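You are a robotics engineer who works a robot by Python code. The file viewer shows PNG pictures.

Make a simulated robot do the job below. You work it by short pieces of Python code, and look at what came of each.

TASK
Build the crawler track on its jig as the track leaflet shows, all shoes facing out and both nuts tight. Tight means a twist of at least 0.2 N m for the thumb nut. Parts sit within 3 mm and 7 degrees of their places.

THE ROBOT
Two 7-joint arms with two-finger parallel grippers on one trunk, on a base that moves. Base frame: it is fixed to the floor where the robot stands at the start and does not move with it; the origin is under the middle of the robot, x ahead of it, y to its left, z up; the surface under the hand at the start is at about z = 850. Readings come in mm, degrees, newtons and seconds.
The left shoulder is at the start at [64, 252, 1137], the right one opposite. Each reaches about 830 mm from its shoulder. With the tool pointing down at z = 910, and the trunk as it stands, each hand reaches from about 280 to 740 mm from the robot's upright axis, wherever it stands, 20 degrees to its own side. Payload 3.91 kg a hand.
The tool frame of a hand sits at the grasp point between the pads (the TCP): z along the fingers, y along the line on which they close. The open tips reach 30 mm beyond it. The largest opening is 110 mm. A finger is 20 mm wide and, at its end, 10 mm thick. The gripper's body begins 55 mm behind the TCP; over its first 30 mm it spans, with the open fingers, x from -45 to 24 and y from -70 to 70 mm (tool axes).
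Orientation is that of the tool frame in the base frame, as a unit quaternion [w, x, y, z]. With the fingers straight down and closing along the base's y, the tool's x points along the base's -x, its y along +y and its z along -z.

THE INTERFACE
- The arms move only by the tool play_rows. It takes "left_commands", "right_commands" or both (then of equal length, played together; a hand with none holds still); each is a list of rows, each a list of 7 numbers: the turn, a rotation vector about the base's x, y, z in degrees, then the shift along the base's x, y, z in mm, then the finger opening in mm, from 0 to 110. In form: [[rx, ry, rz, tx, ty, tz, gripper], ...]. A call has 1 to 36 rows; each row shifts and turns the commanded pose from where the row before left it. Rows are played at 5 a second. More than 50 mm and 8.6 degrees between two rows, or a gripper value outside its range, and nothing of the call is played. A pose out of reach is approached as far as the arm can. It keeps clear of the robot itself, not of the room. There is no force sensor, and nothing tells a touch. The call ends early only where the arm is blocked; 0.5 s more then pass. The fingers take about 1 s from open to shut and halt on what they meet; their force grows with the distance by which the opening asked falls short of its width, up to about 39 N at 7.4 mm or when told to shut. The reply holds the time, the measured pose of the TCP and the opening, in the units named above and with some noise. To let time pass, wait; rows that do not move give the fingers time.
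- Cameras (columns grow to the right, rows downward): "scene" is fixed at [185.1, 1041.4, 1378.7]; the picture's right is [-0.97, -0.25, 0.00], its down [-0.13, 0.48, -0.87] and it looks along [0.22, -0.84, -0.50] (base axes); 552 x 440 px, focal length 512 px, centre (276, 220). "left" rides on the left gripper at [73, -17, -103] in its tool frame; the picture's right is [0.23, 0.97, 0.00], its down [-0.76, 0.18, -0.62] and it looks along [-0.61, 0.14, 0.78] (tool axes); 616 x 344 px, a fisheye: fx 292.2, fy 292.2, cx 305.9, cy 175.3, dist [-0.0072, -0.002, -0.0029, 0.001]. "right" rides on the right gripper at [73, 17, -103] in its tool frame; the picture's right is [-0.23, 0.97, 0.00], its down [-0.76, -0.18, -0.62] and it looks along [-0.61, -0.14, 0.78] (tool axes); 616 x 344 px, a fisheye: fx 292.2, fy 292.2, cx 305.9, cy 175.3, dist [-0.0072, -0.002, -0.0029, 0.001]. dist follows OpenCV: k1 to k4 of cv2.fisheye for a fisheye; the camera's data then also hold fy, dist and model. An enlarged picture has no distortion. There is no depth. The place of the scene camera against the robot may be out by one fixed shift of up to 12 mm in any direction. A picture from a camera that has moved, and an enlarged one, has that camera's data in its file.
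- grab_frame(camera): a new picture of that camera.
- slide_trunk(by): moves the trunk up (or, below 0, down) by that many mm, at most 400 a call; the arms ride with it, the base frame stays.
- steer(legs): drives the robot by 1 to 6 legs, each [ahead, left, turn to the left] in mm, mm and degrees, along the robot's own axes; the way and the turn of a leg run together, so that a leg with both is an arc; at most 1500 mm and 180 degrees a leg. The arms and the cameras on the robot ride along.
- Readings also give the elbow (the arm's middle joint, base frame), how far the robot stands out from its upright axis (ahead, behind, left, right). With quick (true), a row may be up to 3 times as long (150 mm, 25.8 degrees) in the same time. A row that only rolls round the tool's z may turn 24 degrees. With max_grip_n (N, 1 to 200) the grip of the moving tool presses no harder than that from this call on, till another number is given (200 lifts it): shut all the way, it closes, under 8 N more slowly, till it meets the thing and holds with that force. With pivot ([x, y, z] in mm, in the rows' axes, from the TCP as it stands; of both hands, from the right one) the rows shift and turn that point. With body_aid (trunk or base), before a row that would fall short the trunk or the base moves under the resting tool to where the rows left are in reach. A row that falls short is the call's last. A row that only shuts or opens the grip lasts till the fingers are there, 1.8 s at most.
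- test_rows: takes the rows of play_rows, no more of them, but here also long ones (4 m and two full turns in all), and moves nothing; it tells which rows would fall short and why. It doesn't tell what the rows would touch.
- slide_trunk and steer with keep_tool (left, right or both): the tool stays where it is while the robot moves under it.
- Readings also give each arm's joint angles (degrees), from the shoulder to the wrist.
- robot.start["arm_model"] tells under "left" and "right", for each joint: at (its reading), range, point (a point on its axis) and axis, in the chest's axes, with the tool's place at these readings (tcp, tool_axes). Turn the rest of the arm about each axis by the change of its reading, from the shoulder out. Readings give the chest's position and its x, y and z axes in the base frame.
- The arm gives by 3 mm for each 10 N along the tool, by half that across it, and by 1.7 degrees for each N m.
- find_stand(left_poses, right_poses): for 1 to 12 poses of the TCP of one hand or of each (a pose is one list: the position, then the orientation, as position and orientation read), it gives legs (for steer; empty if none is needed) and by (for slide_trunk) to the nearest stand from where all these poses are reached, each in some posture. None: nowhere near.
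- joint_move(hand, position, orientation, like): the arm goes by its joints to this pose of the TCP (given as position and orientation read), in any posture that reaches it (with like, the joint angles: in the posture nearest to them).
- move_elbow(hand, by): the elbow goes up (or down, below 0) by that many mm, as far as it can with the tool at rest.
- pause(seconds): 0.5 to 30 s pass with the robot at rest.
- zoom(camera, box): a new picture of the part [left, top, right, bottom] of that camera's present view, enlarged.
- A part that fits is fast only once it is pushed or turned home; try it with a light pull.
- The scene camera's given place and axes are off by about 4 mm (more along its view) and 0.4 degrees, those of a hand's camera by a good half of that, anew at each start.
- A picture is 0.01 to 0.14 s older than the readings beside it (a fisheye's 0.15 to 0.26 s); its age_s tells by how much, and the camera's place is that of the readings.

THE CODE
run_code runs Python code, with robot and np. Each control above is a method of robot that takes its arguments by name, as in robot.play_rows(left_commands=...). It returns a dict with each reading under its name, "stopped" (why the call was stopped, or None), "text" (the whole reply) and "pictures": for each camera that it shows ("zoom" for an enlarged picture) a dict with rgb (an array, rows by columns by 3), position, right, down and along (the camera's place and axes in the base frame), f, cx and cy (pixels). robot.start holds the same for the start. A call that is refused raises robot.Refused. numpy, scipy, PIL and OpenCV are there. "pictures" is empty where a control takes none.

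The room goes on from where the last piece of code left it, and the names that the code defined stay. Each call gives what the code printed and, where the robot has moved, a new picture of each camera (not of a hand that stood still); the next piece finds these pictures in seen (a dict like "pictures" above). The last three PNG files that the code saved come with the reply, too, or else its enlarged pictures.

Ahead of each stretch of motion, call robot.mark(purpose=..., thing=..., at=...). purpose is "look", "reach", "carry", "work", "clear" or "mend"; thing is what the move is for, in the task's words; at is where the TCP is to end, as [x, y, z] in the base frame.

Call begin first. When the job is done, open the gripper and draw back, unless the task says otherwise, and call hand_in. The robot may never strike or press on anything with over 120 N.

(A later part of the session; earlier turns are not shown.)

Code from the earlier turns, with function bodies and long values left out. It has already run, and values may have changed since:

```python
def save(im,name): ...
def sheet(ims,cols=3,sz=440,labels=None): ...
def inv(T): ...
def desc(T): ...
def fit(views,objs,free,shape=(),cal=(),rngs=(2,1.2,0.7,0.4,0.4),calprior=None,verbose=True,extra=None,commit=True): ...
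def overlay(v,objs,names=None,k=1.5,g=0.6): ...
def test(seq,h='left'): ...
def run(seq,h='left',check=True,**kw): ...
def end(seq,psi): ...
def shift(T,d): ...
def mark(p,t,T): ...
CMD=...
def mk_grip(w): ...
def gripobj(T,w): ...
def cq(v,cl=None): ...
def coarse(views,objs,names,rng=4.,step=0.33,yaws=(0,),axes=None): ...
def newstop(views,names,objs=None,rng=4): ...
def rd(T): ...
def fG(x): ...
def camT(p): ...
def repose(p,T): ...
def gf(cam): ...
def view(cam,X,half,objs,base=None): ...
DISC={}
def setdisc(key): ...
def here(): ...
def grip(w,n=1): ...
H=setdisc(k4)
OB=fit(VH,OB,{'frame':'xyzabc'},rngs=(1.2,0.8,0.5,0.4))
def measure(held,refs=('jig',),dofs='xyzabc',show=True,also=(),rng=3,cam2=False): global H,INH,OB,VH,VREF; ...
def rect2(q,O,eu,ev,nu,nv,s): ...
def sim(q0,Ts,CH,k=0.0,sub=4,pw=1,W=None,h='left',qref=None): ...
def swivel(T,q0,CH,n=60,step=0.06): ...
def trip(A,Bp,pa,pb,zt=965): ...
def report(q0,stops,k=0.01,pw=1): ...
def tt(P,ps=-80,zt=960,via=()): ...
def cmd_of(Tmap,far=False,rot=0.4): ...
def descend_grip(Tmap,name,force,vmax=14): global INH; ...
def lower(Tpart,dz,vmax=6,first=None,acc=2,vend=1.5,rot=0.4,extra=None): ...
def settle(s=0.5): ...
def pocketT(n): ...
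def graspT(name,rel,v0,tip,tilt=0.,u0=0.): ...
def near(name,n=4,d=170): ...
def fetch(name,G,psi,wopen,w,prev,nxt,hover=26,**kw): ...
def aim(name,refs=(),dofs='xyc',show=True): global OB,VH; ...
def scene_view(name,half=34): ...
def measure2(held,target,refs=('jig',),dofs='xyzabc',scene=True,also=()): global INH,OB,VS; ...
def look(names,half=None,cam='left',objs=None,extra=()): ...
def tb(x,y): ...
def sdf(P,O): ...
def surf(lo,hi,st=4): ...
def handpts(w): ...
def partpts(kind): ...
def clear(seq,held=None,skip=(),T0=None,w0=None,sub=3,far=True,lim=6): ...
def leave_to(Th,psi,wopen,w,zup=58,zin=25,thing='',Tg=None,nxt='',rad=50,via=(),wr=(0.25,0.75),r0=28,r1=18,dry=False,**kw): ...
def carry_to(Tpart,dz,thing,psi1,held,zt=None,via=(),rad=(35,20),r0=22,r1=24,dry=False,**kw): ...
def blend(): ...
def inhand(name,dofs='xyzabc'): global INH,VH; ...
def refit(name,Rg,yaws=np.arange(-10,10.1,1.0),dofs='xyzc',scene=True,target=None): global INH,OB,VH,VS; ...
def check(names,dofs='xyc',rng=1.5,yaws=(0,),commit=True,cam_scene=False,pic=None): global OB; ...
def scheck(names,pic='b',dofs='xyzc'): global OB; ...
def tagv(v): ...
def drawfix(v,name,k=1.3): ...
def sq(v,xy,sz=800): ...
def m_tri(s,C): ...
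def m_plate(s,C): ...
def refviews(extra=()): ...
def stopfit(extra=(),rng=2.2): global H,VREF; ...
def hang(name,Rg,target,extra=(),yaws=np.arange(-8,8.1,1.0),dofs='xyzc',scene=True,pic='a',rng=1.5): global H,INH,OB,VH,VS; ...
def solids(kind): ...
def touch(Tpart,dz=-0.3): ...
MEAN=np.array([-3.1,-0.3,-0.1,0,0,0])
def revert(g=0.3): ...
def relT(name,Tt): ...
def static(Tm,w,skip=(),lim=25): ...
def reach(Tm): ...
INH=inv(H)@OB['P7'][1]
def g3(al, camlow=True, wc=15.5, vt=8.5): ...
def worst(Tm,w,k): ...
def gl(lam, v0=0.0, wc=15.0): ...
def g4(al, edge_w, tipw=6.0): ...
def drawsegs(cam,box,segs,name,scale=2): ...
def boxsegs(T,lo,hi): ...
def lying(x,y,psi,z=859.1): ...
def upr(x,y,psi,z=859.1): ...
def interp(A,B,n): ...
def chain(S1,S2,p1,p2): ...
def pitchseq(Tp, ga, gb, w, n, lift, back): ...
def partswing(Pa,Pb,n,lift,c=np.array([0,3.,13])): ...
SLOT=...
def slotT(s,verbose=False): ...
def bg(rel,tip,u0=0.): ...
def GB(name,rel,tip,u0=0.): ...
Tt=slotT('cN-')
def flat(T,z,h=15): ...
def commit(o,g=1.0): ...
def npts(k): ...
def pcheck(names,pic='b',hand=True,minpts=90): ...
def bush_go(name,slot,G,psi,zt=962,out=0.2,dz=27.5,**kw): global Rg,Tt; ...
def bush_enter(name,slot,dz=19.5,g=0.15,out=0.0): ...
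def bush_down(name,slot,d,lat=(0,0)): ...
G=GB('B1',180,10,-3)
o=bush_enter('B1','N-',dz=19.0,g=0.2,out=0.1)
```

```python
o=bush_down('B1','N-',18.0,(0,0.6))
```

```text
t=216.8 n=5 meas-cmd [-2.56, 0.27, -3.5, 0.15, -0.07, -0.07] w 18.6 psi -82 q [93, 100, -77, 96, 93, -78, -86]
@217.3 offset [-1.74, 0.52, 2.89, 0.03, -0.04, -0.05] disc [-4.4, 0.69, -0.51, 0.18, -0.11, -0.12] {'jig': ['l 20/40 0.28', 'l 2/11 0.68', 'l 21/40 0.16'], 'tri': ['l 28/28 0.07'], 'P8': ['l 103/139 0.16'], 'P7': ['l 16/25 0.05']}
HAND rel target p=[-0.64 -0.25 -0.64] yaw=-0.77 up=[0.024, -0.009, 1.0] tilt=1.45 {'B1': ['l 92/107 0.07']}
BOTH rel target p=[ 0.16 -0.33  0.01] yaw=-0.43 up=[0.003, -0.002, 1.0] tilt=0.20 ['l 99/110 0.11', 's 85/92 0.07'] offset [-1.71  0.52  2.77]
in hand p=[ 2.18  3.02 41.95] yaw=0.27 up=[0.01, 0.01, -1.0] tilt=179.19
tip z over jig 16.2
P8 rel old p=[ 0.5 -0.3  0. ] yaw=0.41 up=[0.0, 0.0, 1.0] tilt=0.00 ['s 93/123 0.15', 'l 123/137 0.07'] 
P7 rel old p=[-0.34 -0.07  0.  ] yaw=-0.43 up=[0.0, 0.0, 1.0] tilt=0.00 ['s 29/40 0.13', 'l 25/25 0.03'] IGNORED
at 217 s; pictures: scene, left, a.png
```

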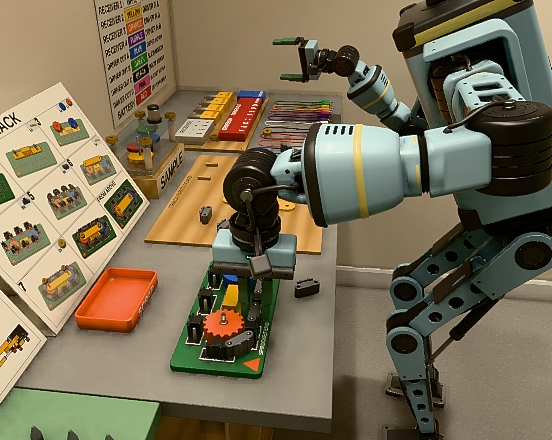

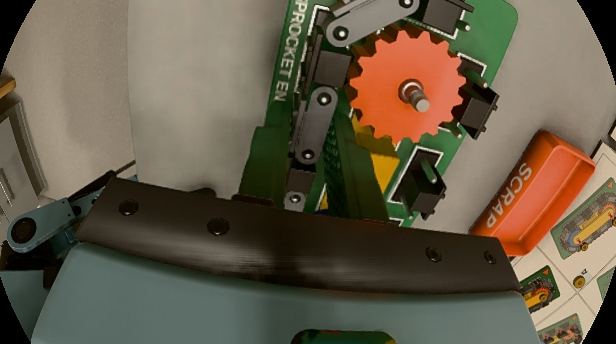

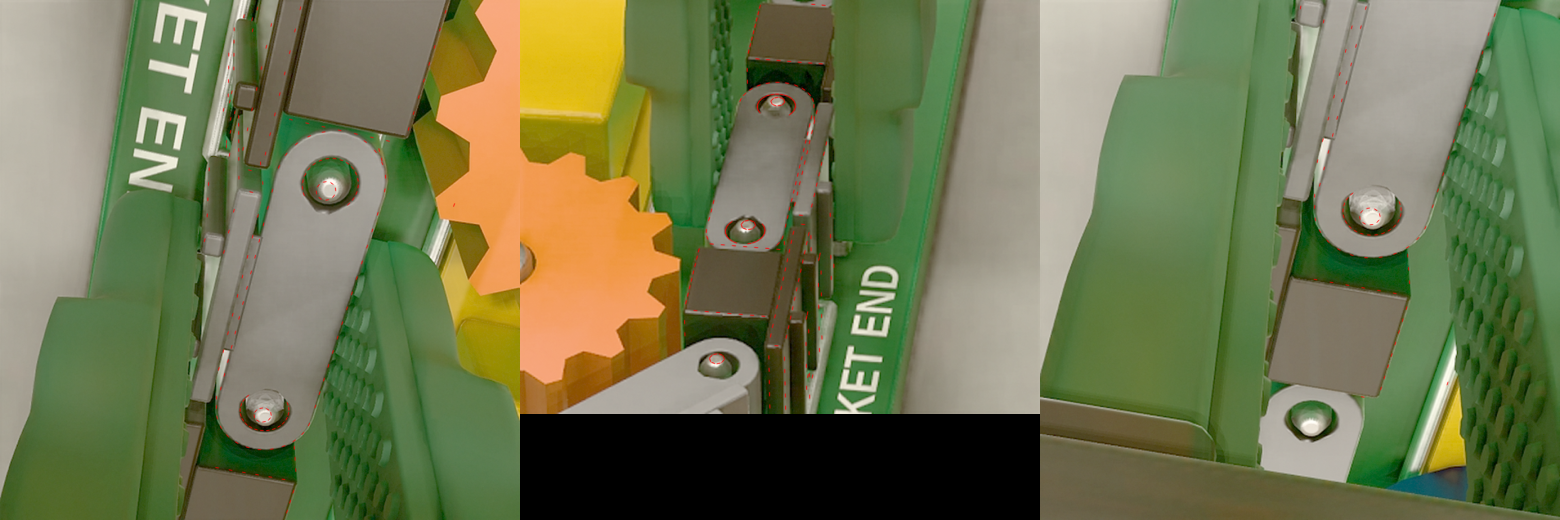

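```python
commit(o,0.5);OB['B1']=('bush',slotT('N-'))
_pc2=pcheck
def pcheck(names,pic='b',hand=True,minpts=90):
    vv=[];out={};key=VREF[0]['stop']
    for k in names:
        vs=[scene_view(k)]
        if hand:
            vh=look([k])
            for v in vh: v['stop']=key
            vs+=vh
        o=fit(vs,OB,{k:'xyzabc' if OB[k][0]=='bush' and len(vs)>1 else 'xyc'},rngs=(1.2,0.9,0.7,0.5,0.35),verbose=False);vv+=[overlay(v,o,[k]) for v in vs]
        ok=npts(k)>=minpts
        if ok: out[k]=o[k]
        print(k,'rel old',desc(inv(OB[k][1])@o[k][1]),fit.info.get(k),'' if ok else 'IGNORED')
    if pic: save(sheet(vv[:8],min(4,len(vv)),400),pic)
    return out
G=GB('B3',0,12)
fetch('B3',G,-103.4,23.5,31,'bush link','bush link',hover=22,zup=52,zin=30,rad=35);settle()
aim('B3');print(desc(inv(OB['B3'][1])@H))
o=pcheck(['B1','P2','P4','spr'][:3],hand=False);commit(o,0.4)
```

```text
clearance (mm,row of 11): {'hand-B1': (1.5, 1), 'hand-spr': (1.9, 1)}
t=217.9 n=1 meas-cmd [-2.66, 0.27, -3.3, 0.15, -0.07, -0.07] w 24.1 psi -82 q [93, 100, -77, 96, 93, -79, -86]
t=220.6 n=11 meas-cmd [-3.37, 0.94, -1.74, -0.07, 0.09, -0.04] w 30.7 psi -103 q [100, 68, -74, 106, 84, -92, -67]
@221.1 offset [-1.85, -0.36, 0.62, -0.01, 0.0, 0.02] {'B3': ['l 169/184 0.10']}
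disc [-5.41, 0.67, -1.02, -0.01, 0.0, -0.02]
B3 p=[488.36 236.63 859.04] yaw=-103.79 up=[0.0, 0.0, 1.0] tilt=0.00 | l 166/184 0.08
moved by [ 0.   -0.    0.    0.    0.   -0.35]
p=[-0.05  1.84 63.48] yaw=-179.67 up=[0.0, -0.0, -1.0] tilt=179.99
B1 rel old p=[ 0.53 -0.37  0.  ] yaw=0.16 up=[0.0, 0.0, 1.0] tilt=0.00 ['s 111/123 0.07'] 
P2 rel old p=[0.13 0.18 0.  ] yaw=-0.43 up=[0.0, 0.0, 1.0] tilt=0.00 ['s 81/101 0.07'] IGNORED
P4 rel old p=[ 0.03 -0.    0.  ] yaw=-0.11 up=[0.0, 0.0, 1.0] tilt=0.00 ['s 148/167 0.08']
at 221 s; pictures: scene, left, a.png, b.png
```

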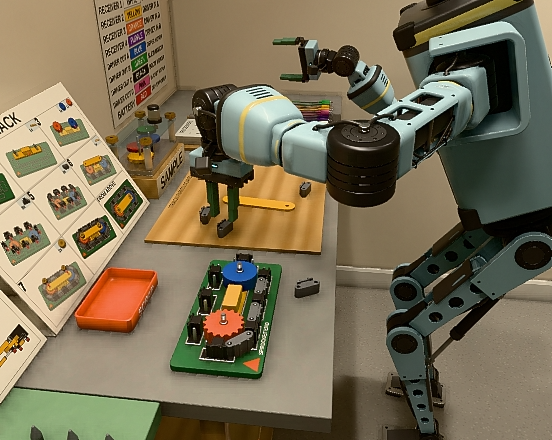

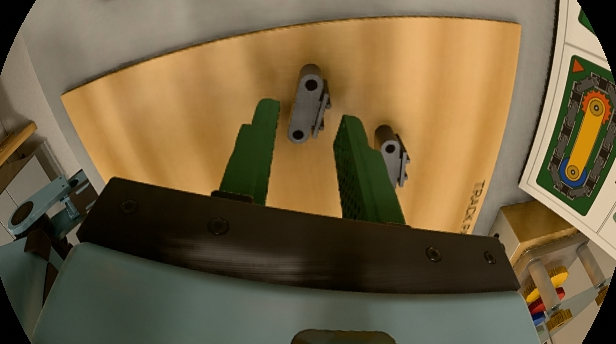

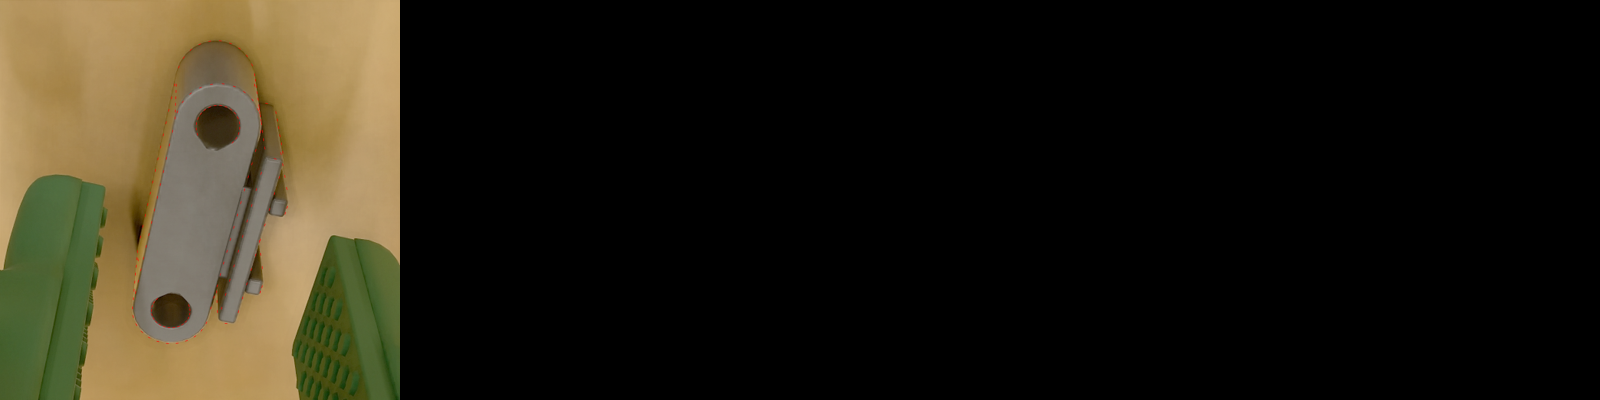

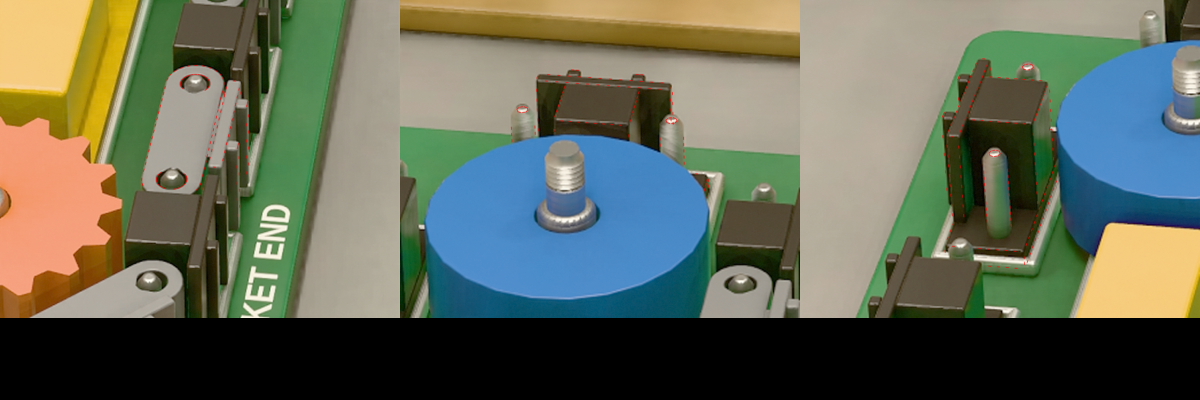

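```python
print(MEAN)
bush_go('B3','cF+',G,-126.8,zt=955,r1=30,out=0.4)
```

```text
[-3.1 -0.3 -0.1  0.   0.   0. ]
t=222.9 n=5 meas-cmd [-1.8, -0.01, -3.52, 0.09, 0.07, -0.02] w 18.9 psi -104 q [98, 68, -74, 105, 82, -90, -68]
width 18.9
in hand p=[-0.08 -3.32 41.17] yaw=-179.88 up=[-0.004, 0.002, -1.0] tilt=179.74 | change [-0.08 -0.02 -0.83  0.09  0.25  0.11] {'B3': ['l 126/131 0.07']}
clearance (mm,row of 7): {'part-P4': (4.9, 7), 'part-P2': (5.1, 7)}
t=225.2 n=8 meas-cmd [-1.31, 0.73, -2.83, -0.06, 0.02, -0.06] w 18.9 psi -127 q [96, 85, -70, 101, 88, -90, -111]
@225.7 offset [-2.3, 0.69, 1.45, 0.02, 0.03, -0.01] disc [-3.61, 1.42, -1.38, -0.04, 0.05, -0.08] {'jig': ['l 28/45 0.20', 'l 8/10 0.16', 'l 25/36 0.19', 'l 18/27 0.08'], 'P4': ['l 154/186 0.08']}
HAND rel target p=[-1.02  0.05 26.52] yaw=-0.12 up=[-0.005, 0.002, 1.0] tilt=0.33 {'B3': ['l 119/131 0.07']}
BOTH rel target p=[-0.88  0.18 26.34] yaw=-0.01 up=[-0.008, -0.002, 1.0] tilt=0.47 ['l 118/131 0.08', 's 91/93 0.08'] offset [-2.29  0.68  1.47]
in hand p=[-0.28 -3.18 41.47] yaw=-179.94 up=[0.003, -0.0, -1.0] tilt=179.85
P2 rel old p=[0.13 0.18 0.  ] yaw=-0.29 up=[0.0, 0.0, 1.0] tilt=0.00 ['s 73/95 0.08'] IGNORED
P4 rel old p=[-0.02  0.01  0.  ] yaw=0.01 up=[0.0, 0.0, 1.0] tilt=0.00 ['s 149/166 0.09', 'l 162/185 0.08'] 
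cF+ span 31.91 in jig p=[91.09 27.62  4.3 ] yaw=-44.46 up=[0.0, 0.0, 1.0] tilt=0.00
NOW rel slot p=[-0.87  0.18 26.34] yaw=-0.02 up=[-0.008, -0.002, 1.0] tilt=0.47 | in hand change since grip [-0.1 -0.4 -0.1]
at 226 s; pictures: scene, left, a.png, b.png
```

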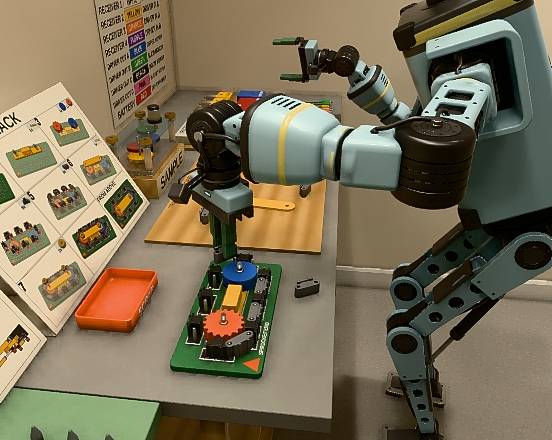

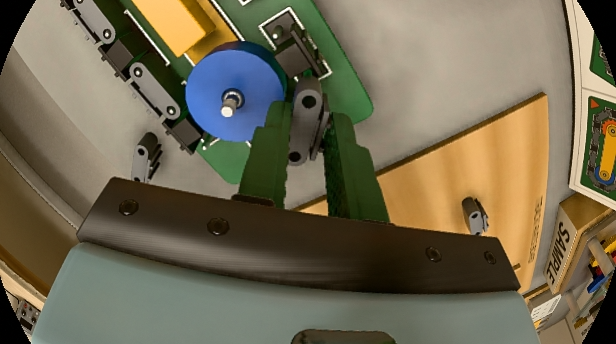

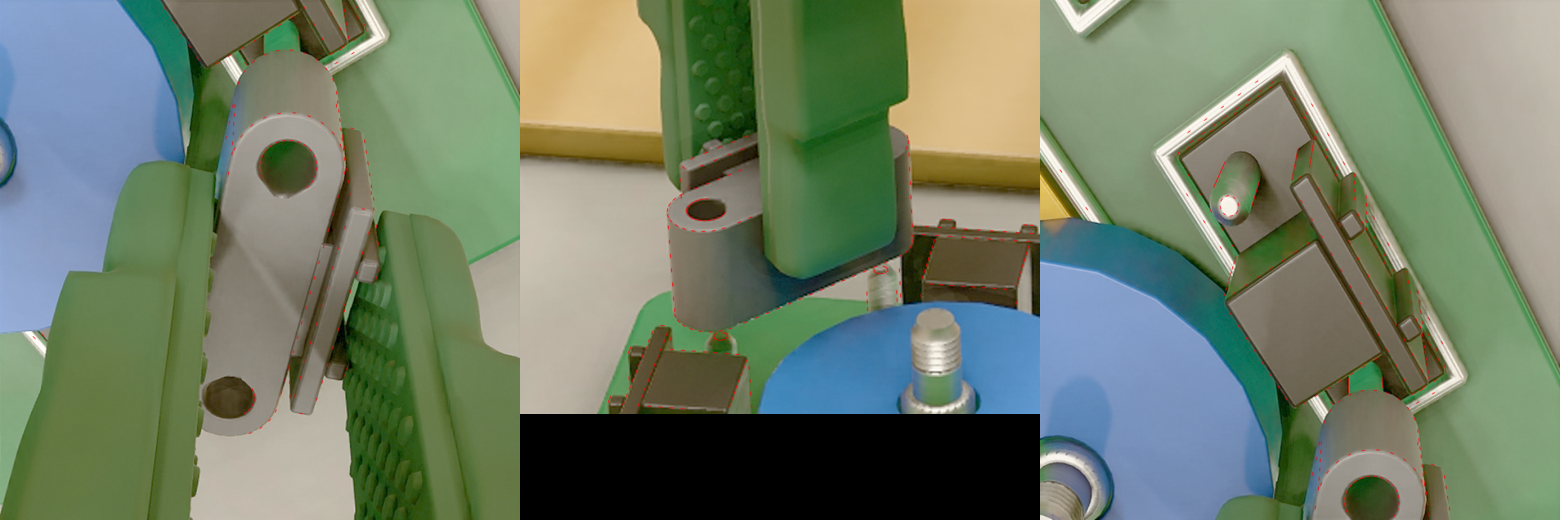

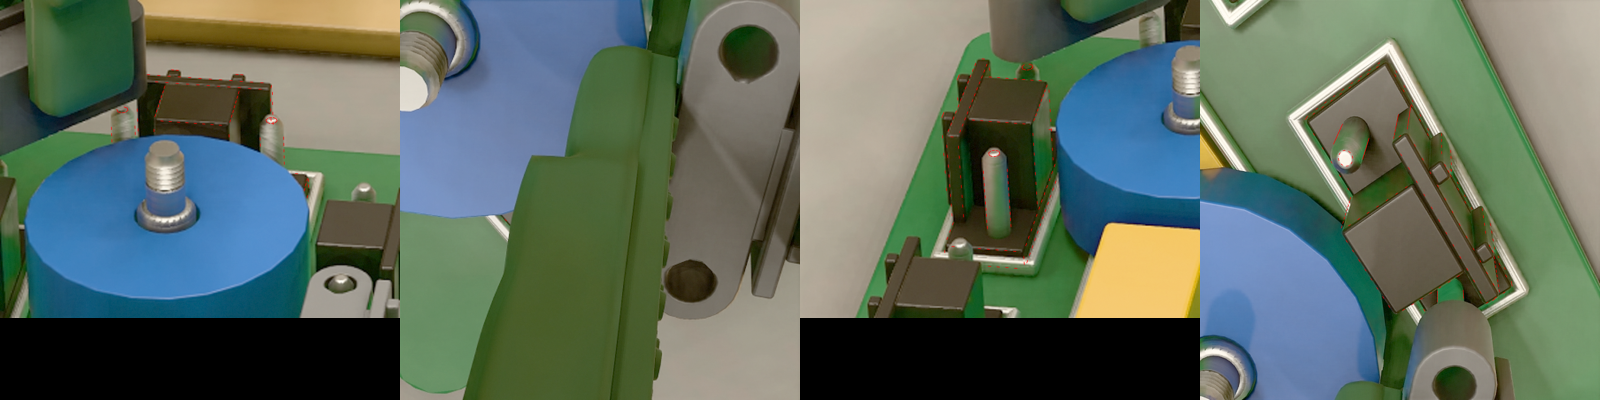

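```python
def corner_down(name,slot,g=0.2,out=0.1,tipz=28.4):
    dz=tipz-4.3-(INH[2,3]-30);return bush_enter(name,slot,dz=dz,g=g,out=out)
o=corner_down('B3','cF+')
```

```text
t=227.1 n=6 meas-cmd [-3.18, 0.15, -2.06, 0.0, 0.04, -0.14] w 18.9 psi -127 q [94, 85, -71, 101, 87, -88, -110]
@227.6 offset [-0.64, 0.27, 1.38, -0.0, 0.03, -0.0] disc [-3.92, 0.32, -0.58, 0.0, 0.06, -0.14] {'jig': ['l 24/41 0.15', 'l 6/9 0.15', 'l 18/33 0.20', 'l 21/28 0.06'], 'P4': ['l 148/176 0.13']}
HAND rel target p=[ 0.63 -0.04 13.49] yaw=-0.25 up=[0.004, 0.007, 1.0] tilt=0.45 {'B3': ['l 125/134 0.07']}
BOTH rel target p=[ 0.82  0.07 13.14] yaw=-0.24 up=[0.002, 0.003, 1.0] tilt=0.21 ['l 125/134 0.07', 's 61/63 0.06'] offset [-0.66  0.26  1.33]
in hand p=[-0.23 -3.29 41.44] yaw=-179.82 up=[0.0, 0.002, -1.0] tilt=179.89
tip z over jig 28.9
P2 rel old p=[0.2  0.32 0.  ] yaw=-0.09 up=[0.0, 0.0, 1.0] tilt=0.00 ['s 62/81 0.11'] IGNORED
P4 rel old p=[ 0.04 -0.19  0.  ] yaw=-0.26 up=[0.0, 0.0, 1.0] tilt=0.00 ['s 140/160 0.08', 'l 155/176 0.06']
at 228 s; pictures: scene, left, a.png
```

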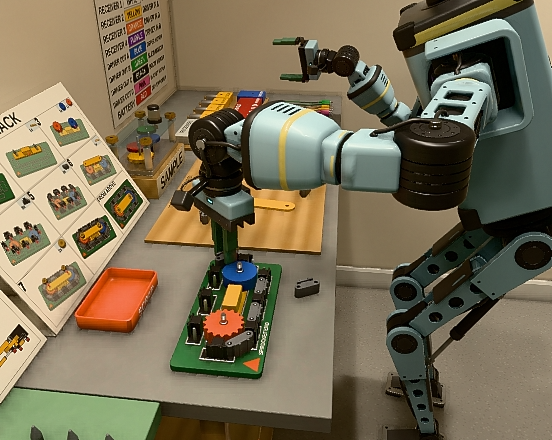

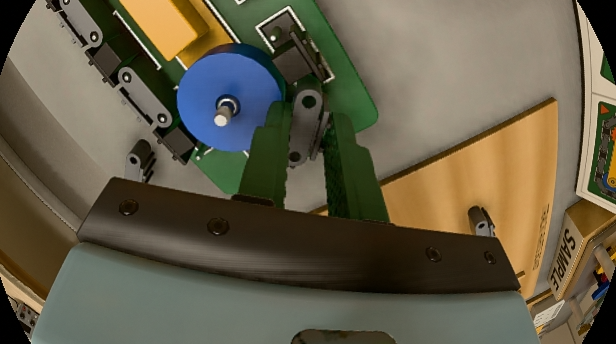

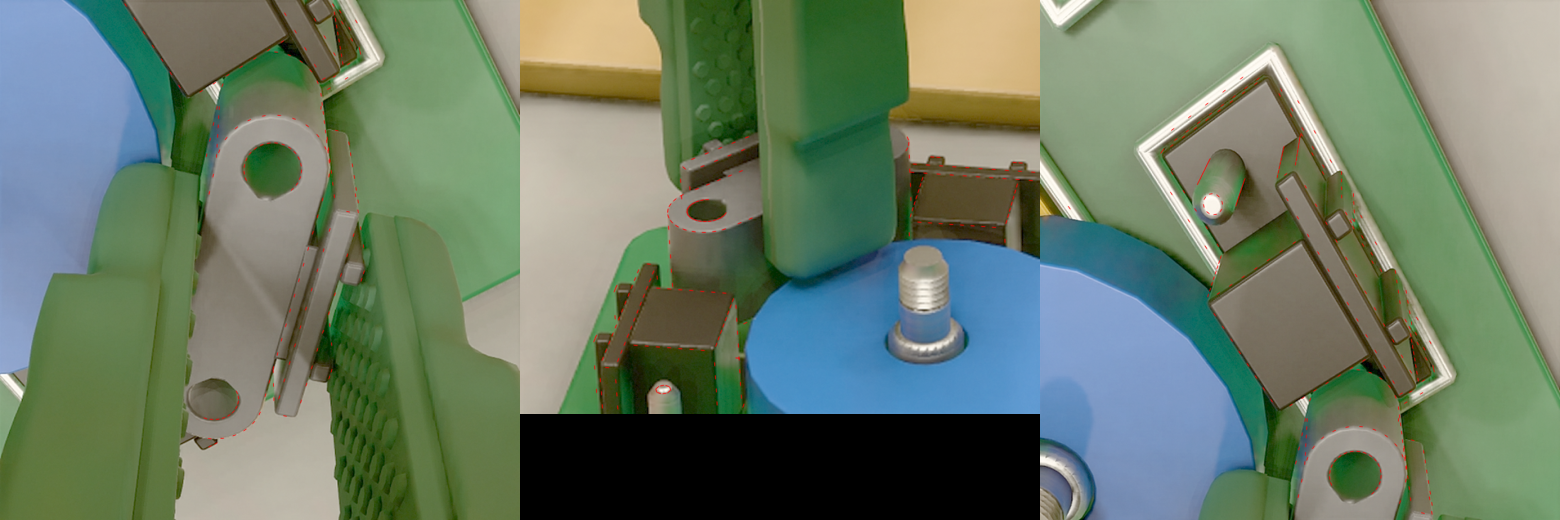

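```python
def corner_release(name,slot):
    mark('clear','bush link',CMD['left']);run(grip(26),check=False);settle()
    OB[name]=('bush',Tt);stopfit(SLOT[slot]);o=pcheck([name,*SLOT[slot]])
    d=inv(Tt)@o[name][1];ok=abs(d[2,3])<1.3 and np.hypot(*d[:2,3])<1.6 and d[2,2]>0.998
    if ok: commit(o,0.6)
    return ok
ok=corner_release('B3','cF+');print(ok)
if ok:
    G=GB('B4',0,10,-3)
    fetch('B4',G,-83.5,26,31,'bush link','bush link',hover=22,zup=36,zin=25,rad=35);settle()
    aim('B4');print(desc(inv(OB['B4'][1])@H))
    o=pcheck(['B3','P4','P6','P1'],hand=False,pic='c');commit(o,0.4)
```

```text
t=228.2 n=1 meas-cmd [-2.38, -0.25, -1.96, 0.0, 0.04, -0.14] w 25.9 psi -127 q [94, 85, -71, 101, 87, -88, -110]
@228.7 offset [-1.51, 0.78, 0.4, 0.01, 0.05, 0.02] disc [-3.89, 0.43, -1.66, 0.01, 0.09, -0.12] {'jig': ['l 25/39 0.18', 'l 5/8 0.21', 'l 19/32 0.22', 'l 23/27 0.10'], 'P2': ['l 12/28 0.29'], 'P4': ['l 147/184 0.10']}
B3 rel old p=[ 0.93 -0.17  0.52] yaw=-0.49 up=[-0.004, 0.009, 1.0] tilt=0.55 ['s 49/49 0.06', 'l 127/138 0.08'] 
P2 rel old p=[0.33 0.34 0.  ] yaw=-0.34 up=[0.0, 0.0, 1.0] tilt=0.00 ['s 54/76 0.14', 'l 23/29 0.07'] IGNORED
P4 rel old p=[ 0.1  -0.22  0.  ] yaw=-0.40 up=[0.0, 0.0, 1.0] tilt=0.00 ['s 141/167 0.09', 'l 166/183 0.10'] 
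True
clearance (mm,row of 10): {}
t=229.0 n=1 meas-cmd [-2.38, -0.35, -2.06, 0.0, 0.04, -0.14] w 25.9 psi -127 q [94, 85, -71, 101, 87, -88, -110]
t=231.5 n=10 meas-cmd [-2.91, 1.31, -1.87, -0.09, 0.24, -0.2] w 31.0 psi -83 q [101, 57, -74, 94, 82, -94, -47]
@232.0 offset [-1.8, 0.59, 0.55, -0.01, 0.0, 0.0] {'B4': ['l 171/183 0.07']}
disc [-4.31, 2.1, -1.32, -0.09, 0.08, -0.2]
B4 p=[543.27 195.54 859.07] yaw=-83.54 up=[0.0, 0.0, 1.0] tilt=0.00 | l 173/183 0.08
moved by [ 0.    0.    0.    0.    0.   -0.07]
p=[-4.82  3.19 61.18] yaw=179.87 up=[0.001, -0.002, -1.0] tilt=179.88
B3 rel old p=[0.7  0.56 0.  ] yaw=0.25 up=[0.0, 0.0, 1.0] tilt=0.00 ['s 106/109 0.05'] 
P4 rel old p=[ 0.23 -0.08  0.  ] yaw=-0.39 up=[0.0, 0.0, 1.0] tilt=0.00 ['s 138/167 0.08'] 
P6 rel old p=[-0.14 -0.08  0.  ] yaw=0.47 up=[0.0, 0.0, 1.0] tilt=0.00 ['s 141/185 0.13'] 
P1 rel old p=[-0.03 -0.1   0.  ] yaw=-0.13 up=[0.0, 0.0, 1.0] tilt=0.00 ['s 146/181 0.11']
at 232 s; pictures: scene, left, b.png, a.png, c.png
```

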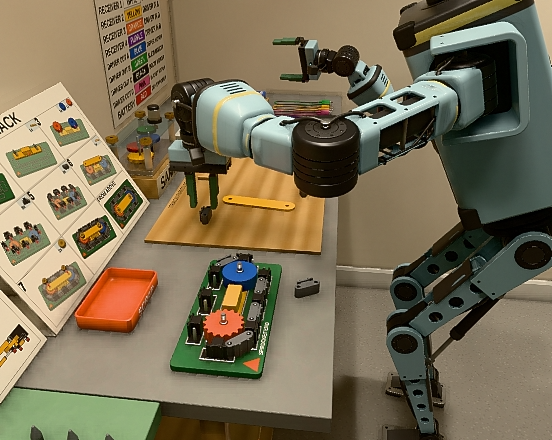

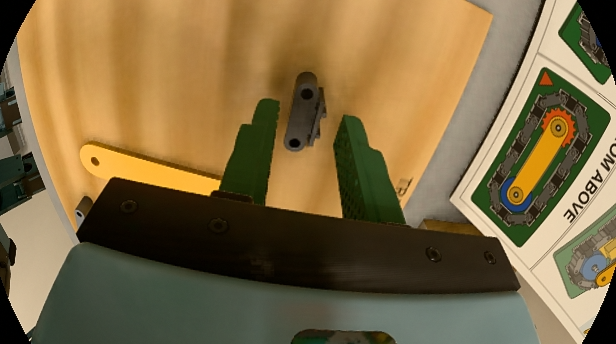

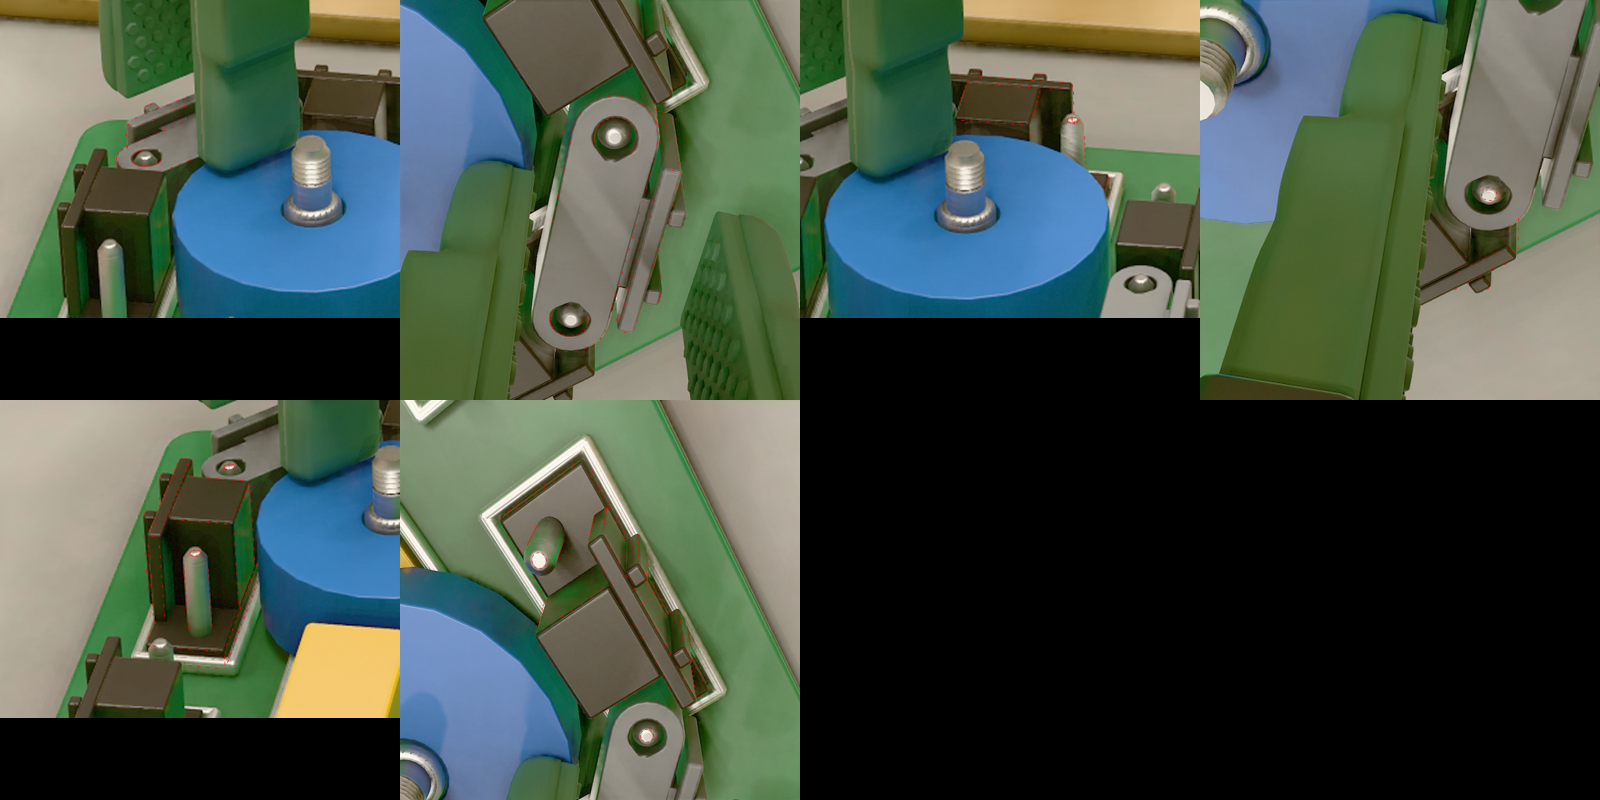

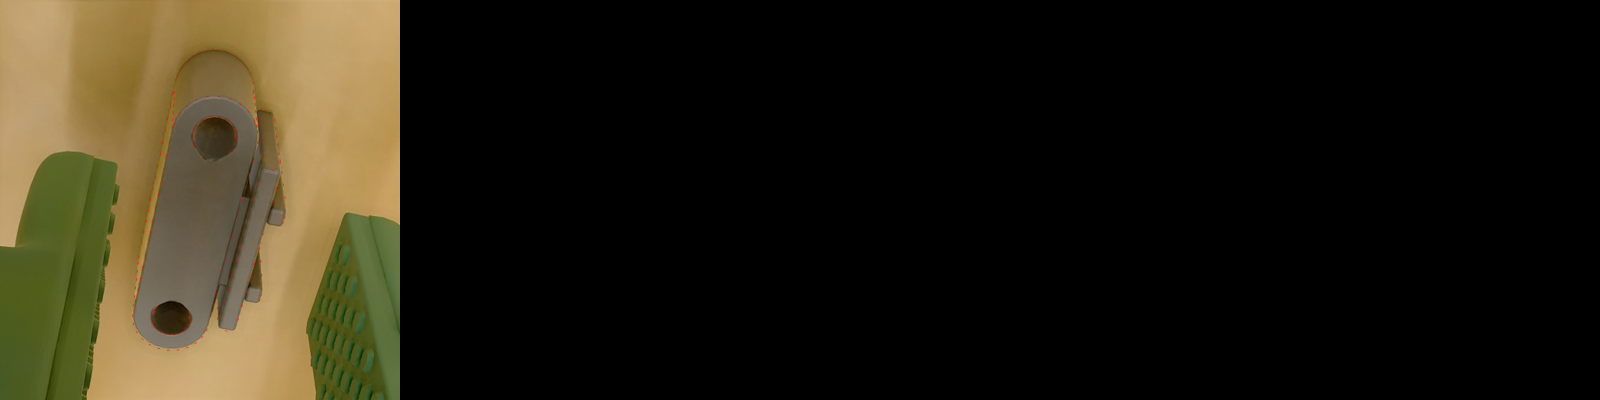

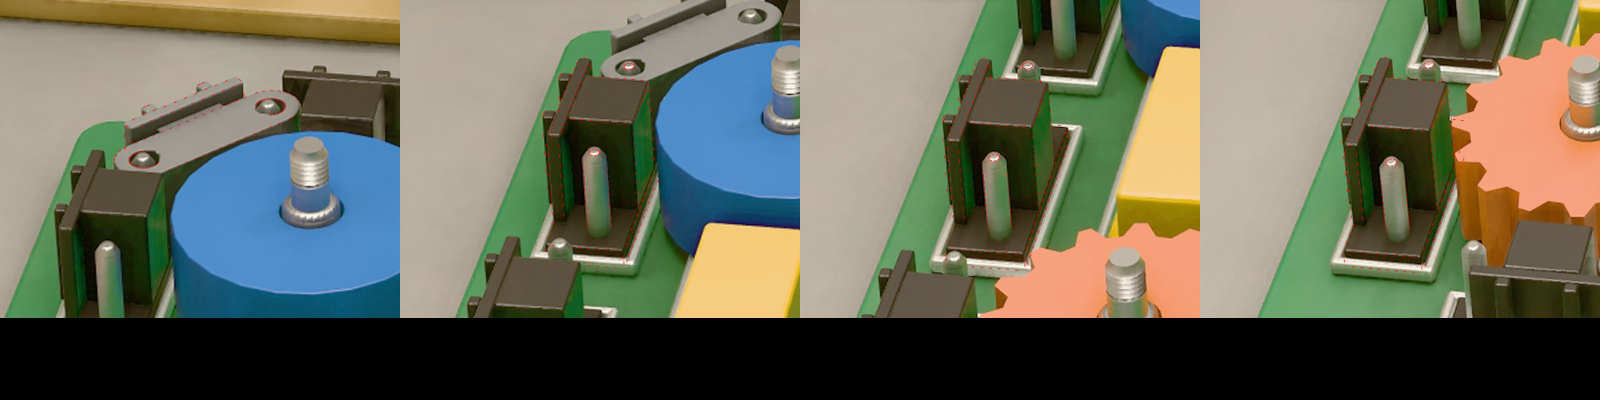

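```python
DISC['avg'][:3]=[-4.1,0.7,-0.7]
bush_go('B4','F+',G,-82.5,zt=958,r1=30,out=0.0)
```

```text
t=234.1 n=5 meas-cmd [-1.72, -0.89, -1.29, 0.13, -0.12, 0.11] w 19.2 psi -83 q [99, 56, -74, 94, 80, -92, -47]
width 19.2
in hand p=[-1.43 -3.48 39.6 ] yaw=179.84 up=[0.001, 0.006, -1.0] tilt=179.65 | change [ 1.57 -0.18 -0.4   0.34 -0.09 -0.16] {'B4': ['l 119/129 0.08']}
clearance (mm,row of 10): {'part-P6': (4.7, 10), 'part-P4': (4.9, 10)}
t=236.8 n=11 meas-cmd [-4.56, 0.7, -2.47, -0.03, 0.08, 0.01] w 19.2 psi -83 q [94, 85, -69, 90, 88, -89, -78]
@237.3 offset [-0.67, 0.02, 1.43, 0.01, -0.0, -0.03] disc [-5.24, 0.42, -1.15, -0.11, 0.16, -0.02] {'jig': ['l 49/57 0.17', 'l 11/23 0.25', 'l 37/57 0.18', 'l 26/31 0.19'], 'P4': ['l 14/16 0.15'], 'P6': ['l 160/192 0.11']}
HAND rel target p=[ 0.3  -1.23 26.83] yaw=0.02 up=[-0.0, 0.007, 1.0] tilt=0.40 {'B4': ['l 129/136 0.07']}
BOTH rel target p=[ 0.65 -1.28 25.95] yaw=-0.03 up=[-0.004, 0.01, 1.0] tilt=0.63 ['l 122/136 0.09', 's 112/125 0.08'] offset [-0.7  -0.01  1.06]
in hand p=[-1.87 -3.47 40.34] yaw=179.83 up=[0.004, 0.014, -1.0] tilt=179.18
P4 rel old p=[0.04 0.   0.  ] yaw=0.18 up=[0.0, 0.0, 1.0] tilt=0.00 ['s 39/44 0.05', 'l 13/16 0.05'] IGNORED
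P6 rel old p=[ 0.11 -0.06  0.  ] yaw=-0.28 up=[0.0, 0.0, 1.0] tilt=0.00 ['s 147/181 0.14', 'l 178/194 0.10'] 
F+ span 31.27 in jig p=[32.22 38.79  4.3 ] yaw=-0.12 up=[0.0, 0.0, 1.0] tilt=0.00
NOW rel slot p=[ 0.62 -1.24 25.95] yaw=-0.18 up=[-0.004, 0.01, 1.0] tilt=0.63 | in hand change since grip [ 0.4 -0.2 -0. ]
at 237 s; pictures: scene, left, a.png, b.png
```

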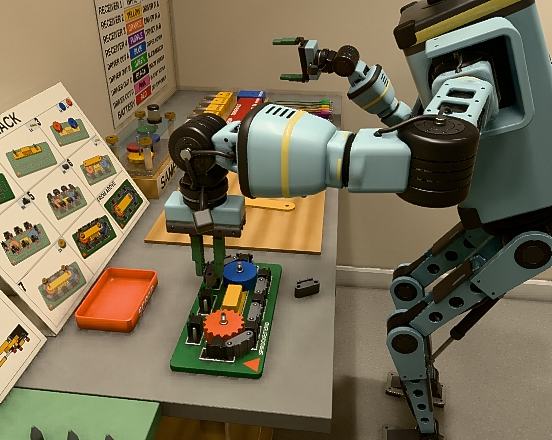

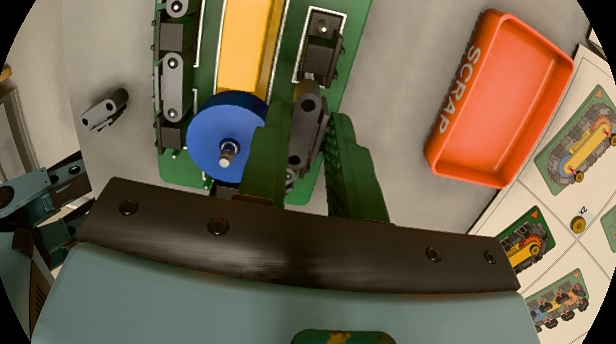

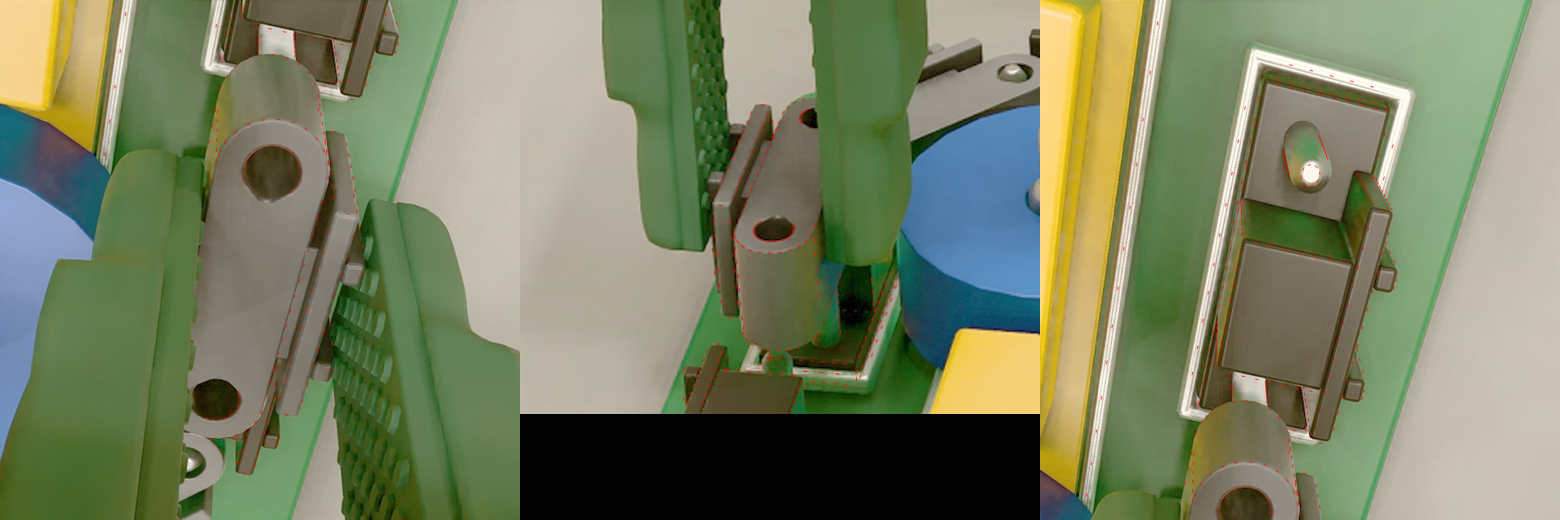

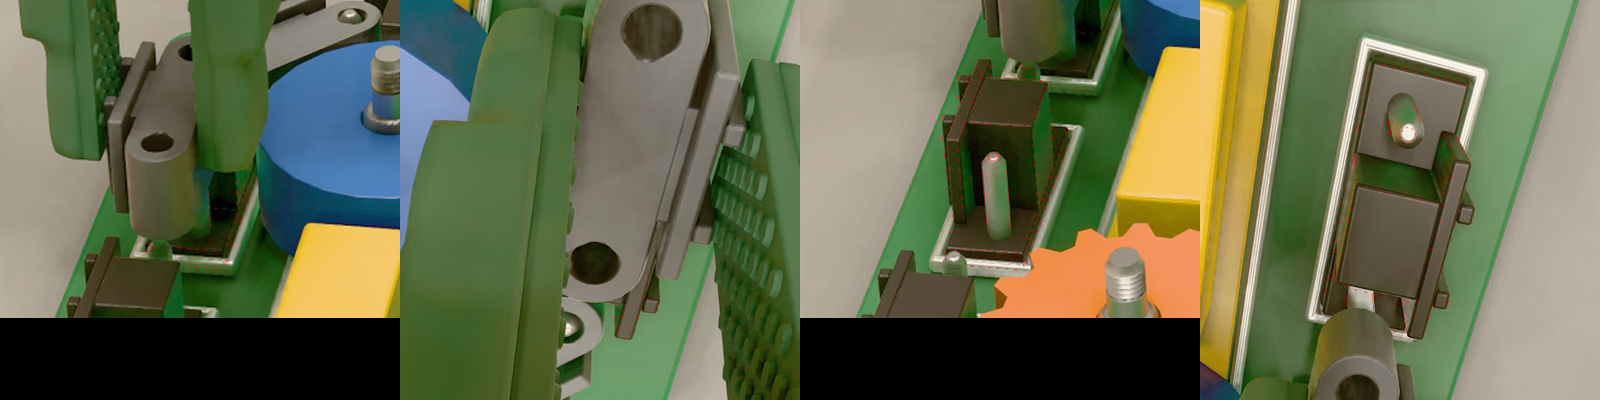

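```python
MEAN[:3]=[-3.6,0.3,-0.4]
o=bush_enter('B4','F+',dz=19.0,g=0.4,out=0.0)
```

```text
t=238.2 n=3 meas-cmd [-3.16, -0.09, -3.72, -0.28, 0.23, -0.24] w 19.2 psi -83 q [94, 85, -69, 90, 88, -87, -78]
@238.7 offset [-1.28, 0.35, 2.62, 0.0, 0.01, -0.02] disc [-4.63, 0.26, -1.09, -0.19, 0.16, -0.17] {'jig': ['l 37/56 0.17', 'l 12/22 0.25', 'l 46/57 0.18', 'l 17/30 0.18'], 'P4': ['l 21/25 0.07'], 'P6': ['l 162/182 0.13']}
HAND rel target p=[-0.06 -0.09 19.25] yaw=-0.10 up=[0.002, -0.002, 1.0] tilt=0.18 {'B4': ['l 125/133 0.07']}
BOTH rel target p=[ 0.04 -0.09 18.96] yaw=-0.05 up=[0.001, -0.004, 1.0] tilt=0.21 ['l 124/133 0.08', 's 101/114 0.07'] offset [-1.3   0.34  2.51]
in hand p=[-1.73 -3.4  40.25] yaw=179.73 up=[0.001, 0.008, -1.0] tilt=179.53
tip z over jig 33.6
P4 rel old p=[-0.2  -0.04  0.  ] yaw=0.04 up=[0.0, 0.0, 1.0] tilt=0.00 ['s 27/27 0.04', 'l 22/25 0.06'] IGNORED
P6 rel old p=[ 0.02 -0.07  0.  ] yaw=-0.23 up=[0.0, 0.0, 1.0] tilt=0.00 ['s 148/176 0.14', 'l 170/182 0.10']
at 239 s; pictures: scene, left, a.png
```

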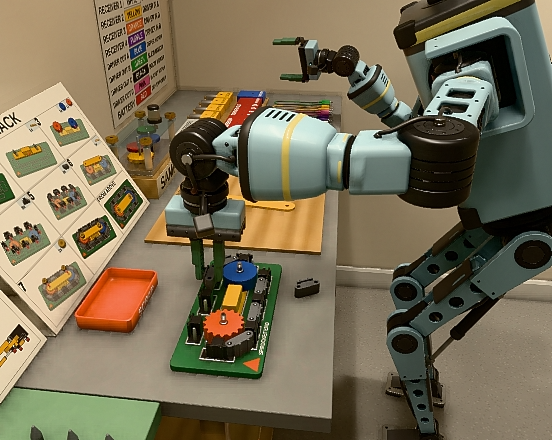

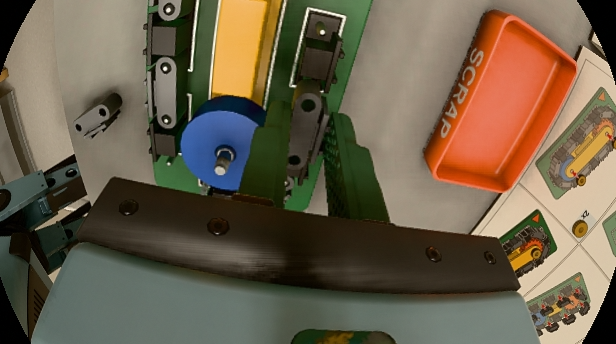

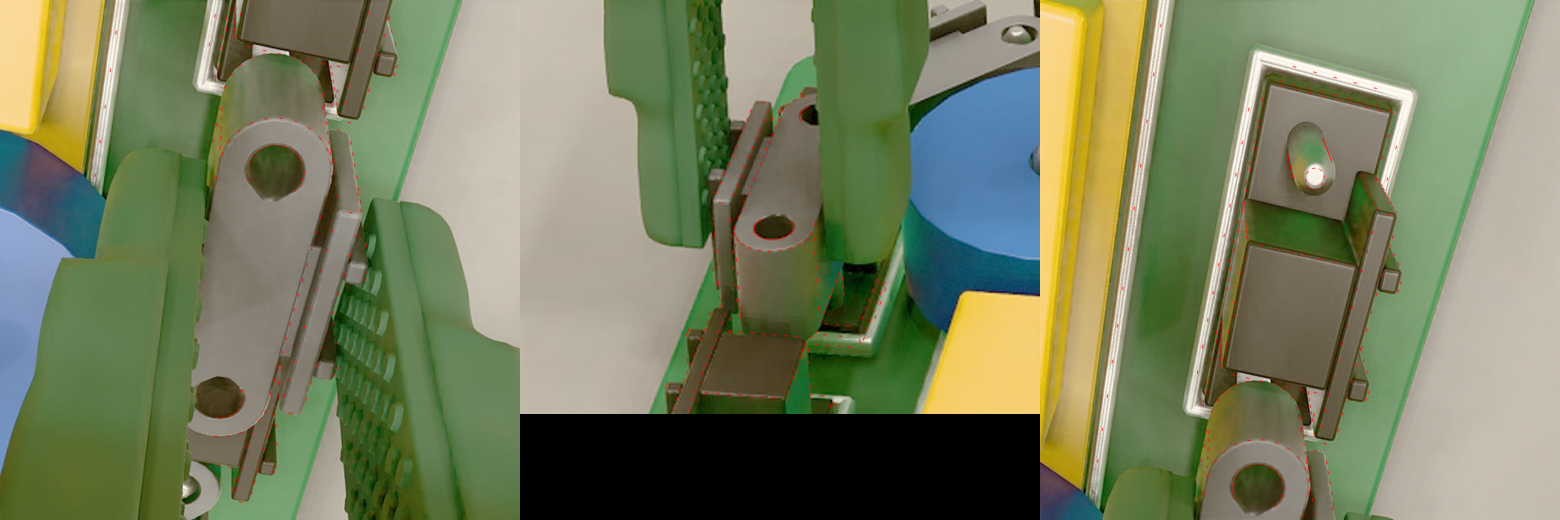

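```python
o=bush_down('B4','F+',18.0,(0,-0.1))
G=GB('B6',0,10,3);print(reach(G()),static(G(),31,skip=('B6',)))
OB['B4']=('bush',flat(OB['B4'][1],863.45+4.3))
fetch('B6',G,-98,23.5,31,'bush link','bush link',hover=22,zup=52,zin=30,rad=40,dry=True)
```

```text
t=240.0 n=5 meas-cmd [-2.06, 1.13, -1.92, -0.19, 0.15, -0.15] w 19.2 psi -83 q [92, 85, -70, 89, 88, -84, -79]
@240.5 offset [-1.86, -0.67, 0.88, -0.01, -0.02, -0.02] disc [-3.92, 0.36, -0.84, -0.2, 0.14, -0.17] {'jig': ['l 31/43 0.05', 'l 10/22 0.28', 'l 27/42 0.18', 'l 14/18 0.04'], 'P4': ['l 25/29 0.09'], 'P6': ['l 167/179 0.11']}
HAND rel target p=[0.5  0.53 0.87] yaw=0.25 up=[-0.003, 0.004, 1.0] tilt=0.28 {'B4': ['l 93/111 0.08']}
BOTH rel target p=[0.83 0.65 0.31] yaw=0.06 up=[-0.006, 0.002, 1.0] tilt=0.37 ['l 93/111 0.10', 's 79/87 0.05'] offset [-1.85 -0.72  0.86]
in hand p=[-2.47 -3.32 41.25] yaw=179.61 up=[0.008, 0.014, -1.0] tilt=179.09
tip z over jig 15.9
P4 rel old p=[ 1.08 -0.02  0.  ] yaw=0.02 up=[0.0, 0.0, 1.0] tilt=0.00 ['s 26/30 0.04', 'l 27/28 0.04'] IGNORED
P6 rel old p=[-0.09  0.02  0.  ] yaw=0.10 up=[0.0, 0.0, 1.0] tilt=0.00 ['s 152/182 0.09', 'l 170/187 0.05'] 
([113, 48, -97, 133, 82, -85, -13], 0.0) {'board': 10.0, 'table': 17.8}
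clearance (mm,row of 14): {'hand-B4': (1.8, 1), 'hand-idl': (3.3, 1)}
at 241 s; pictures: scene, left, a.png
```

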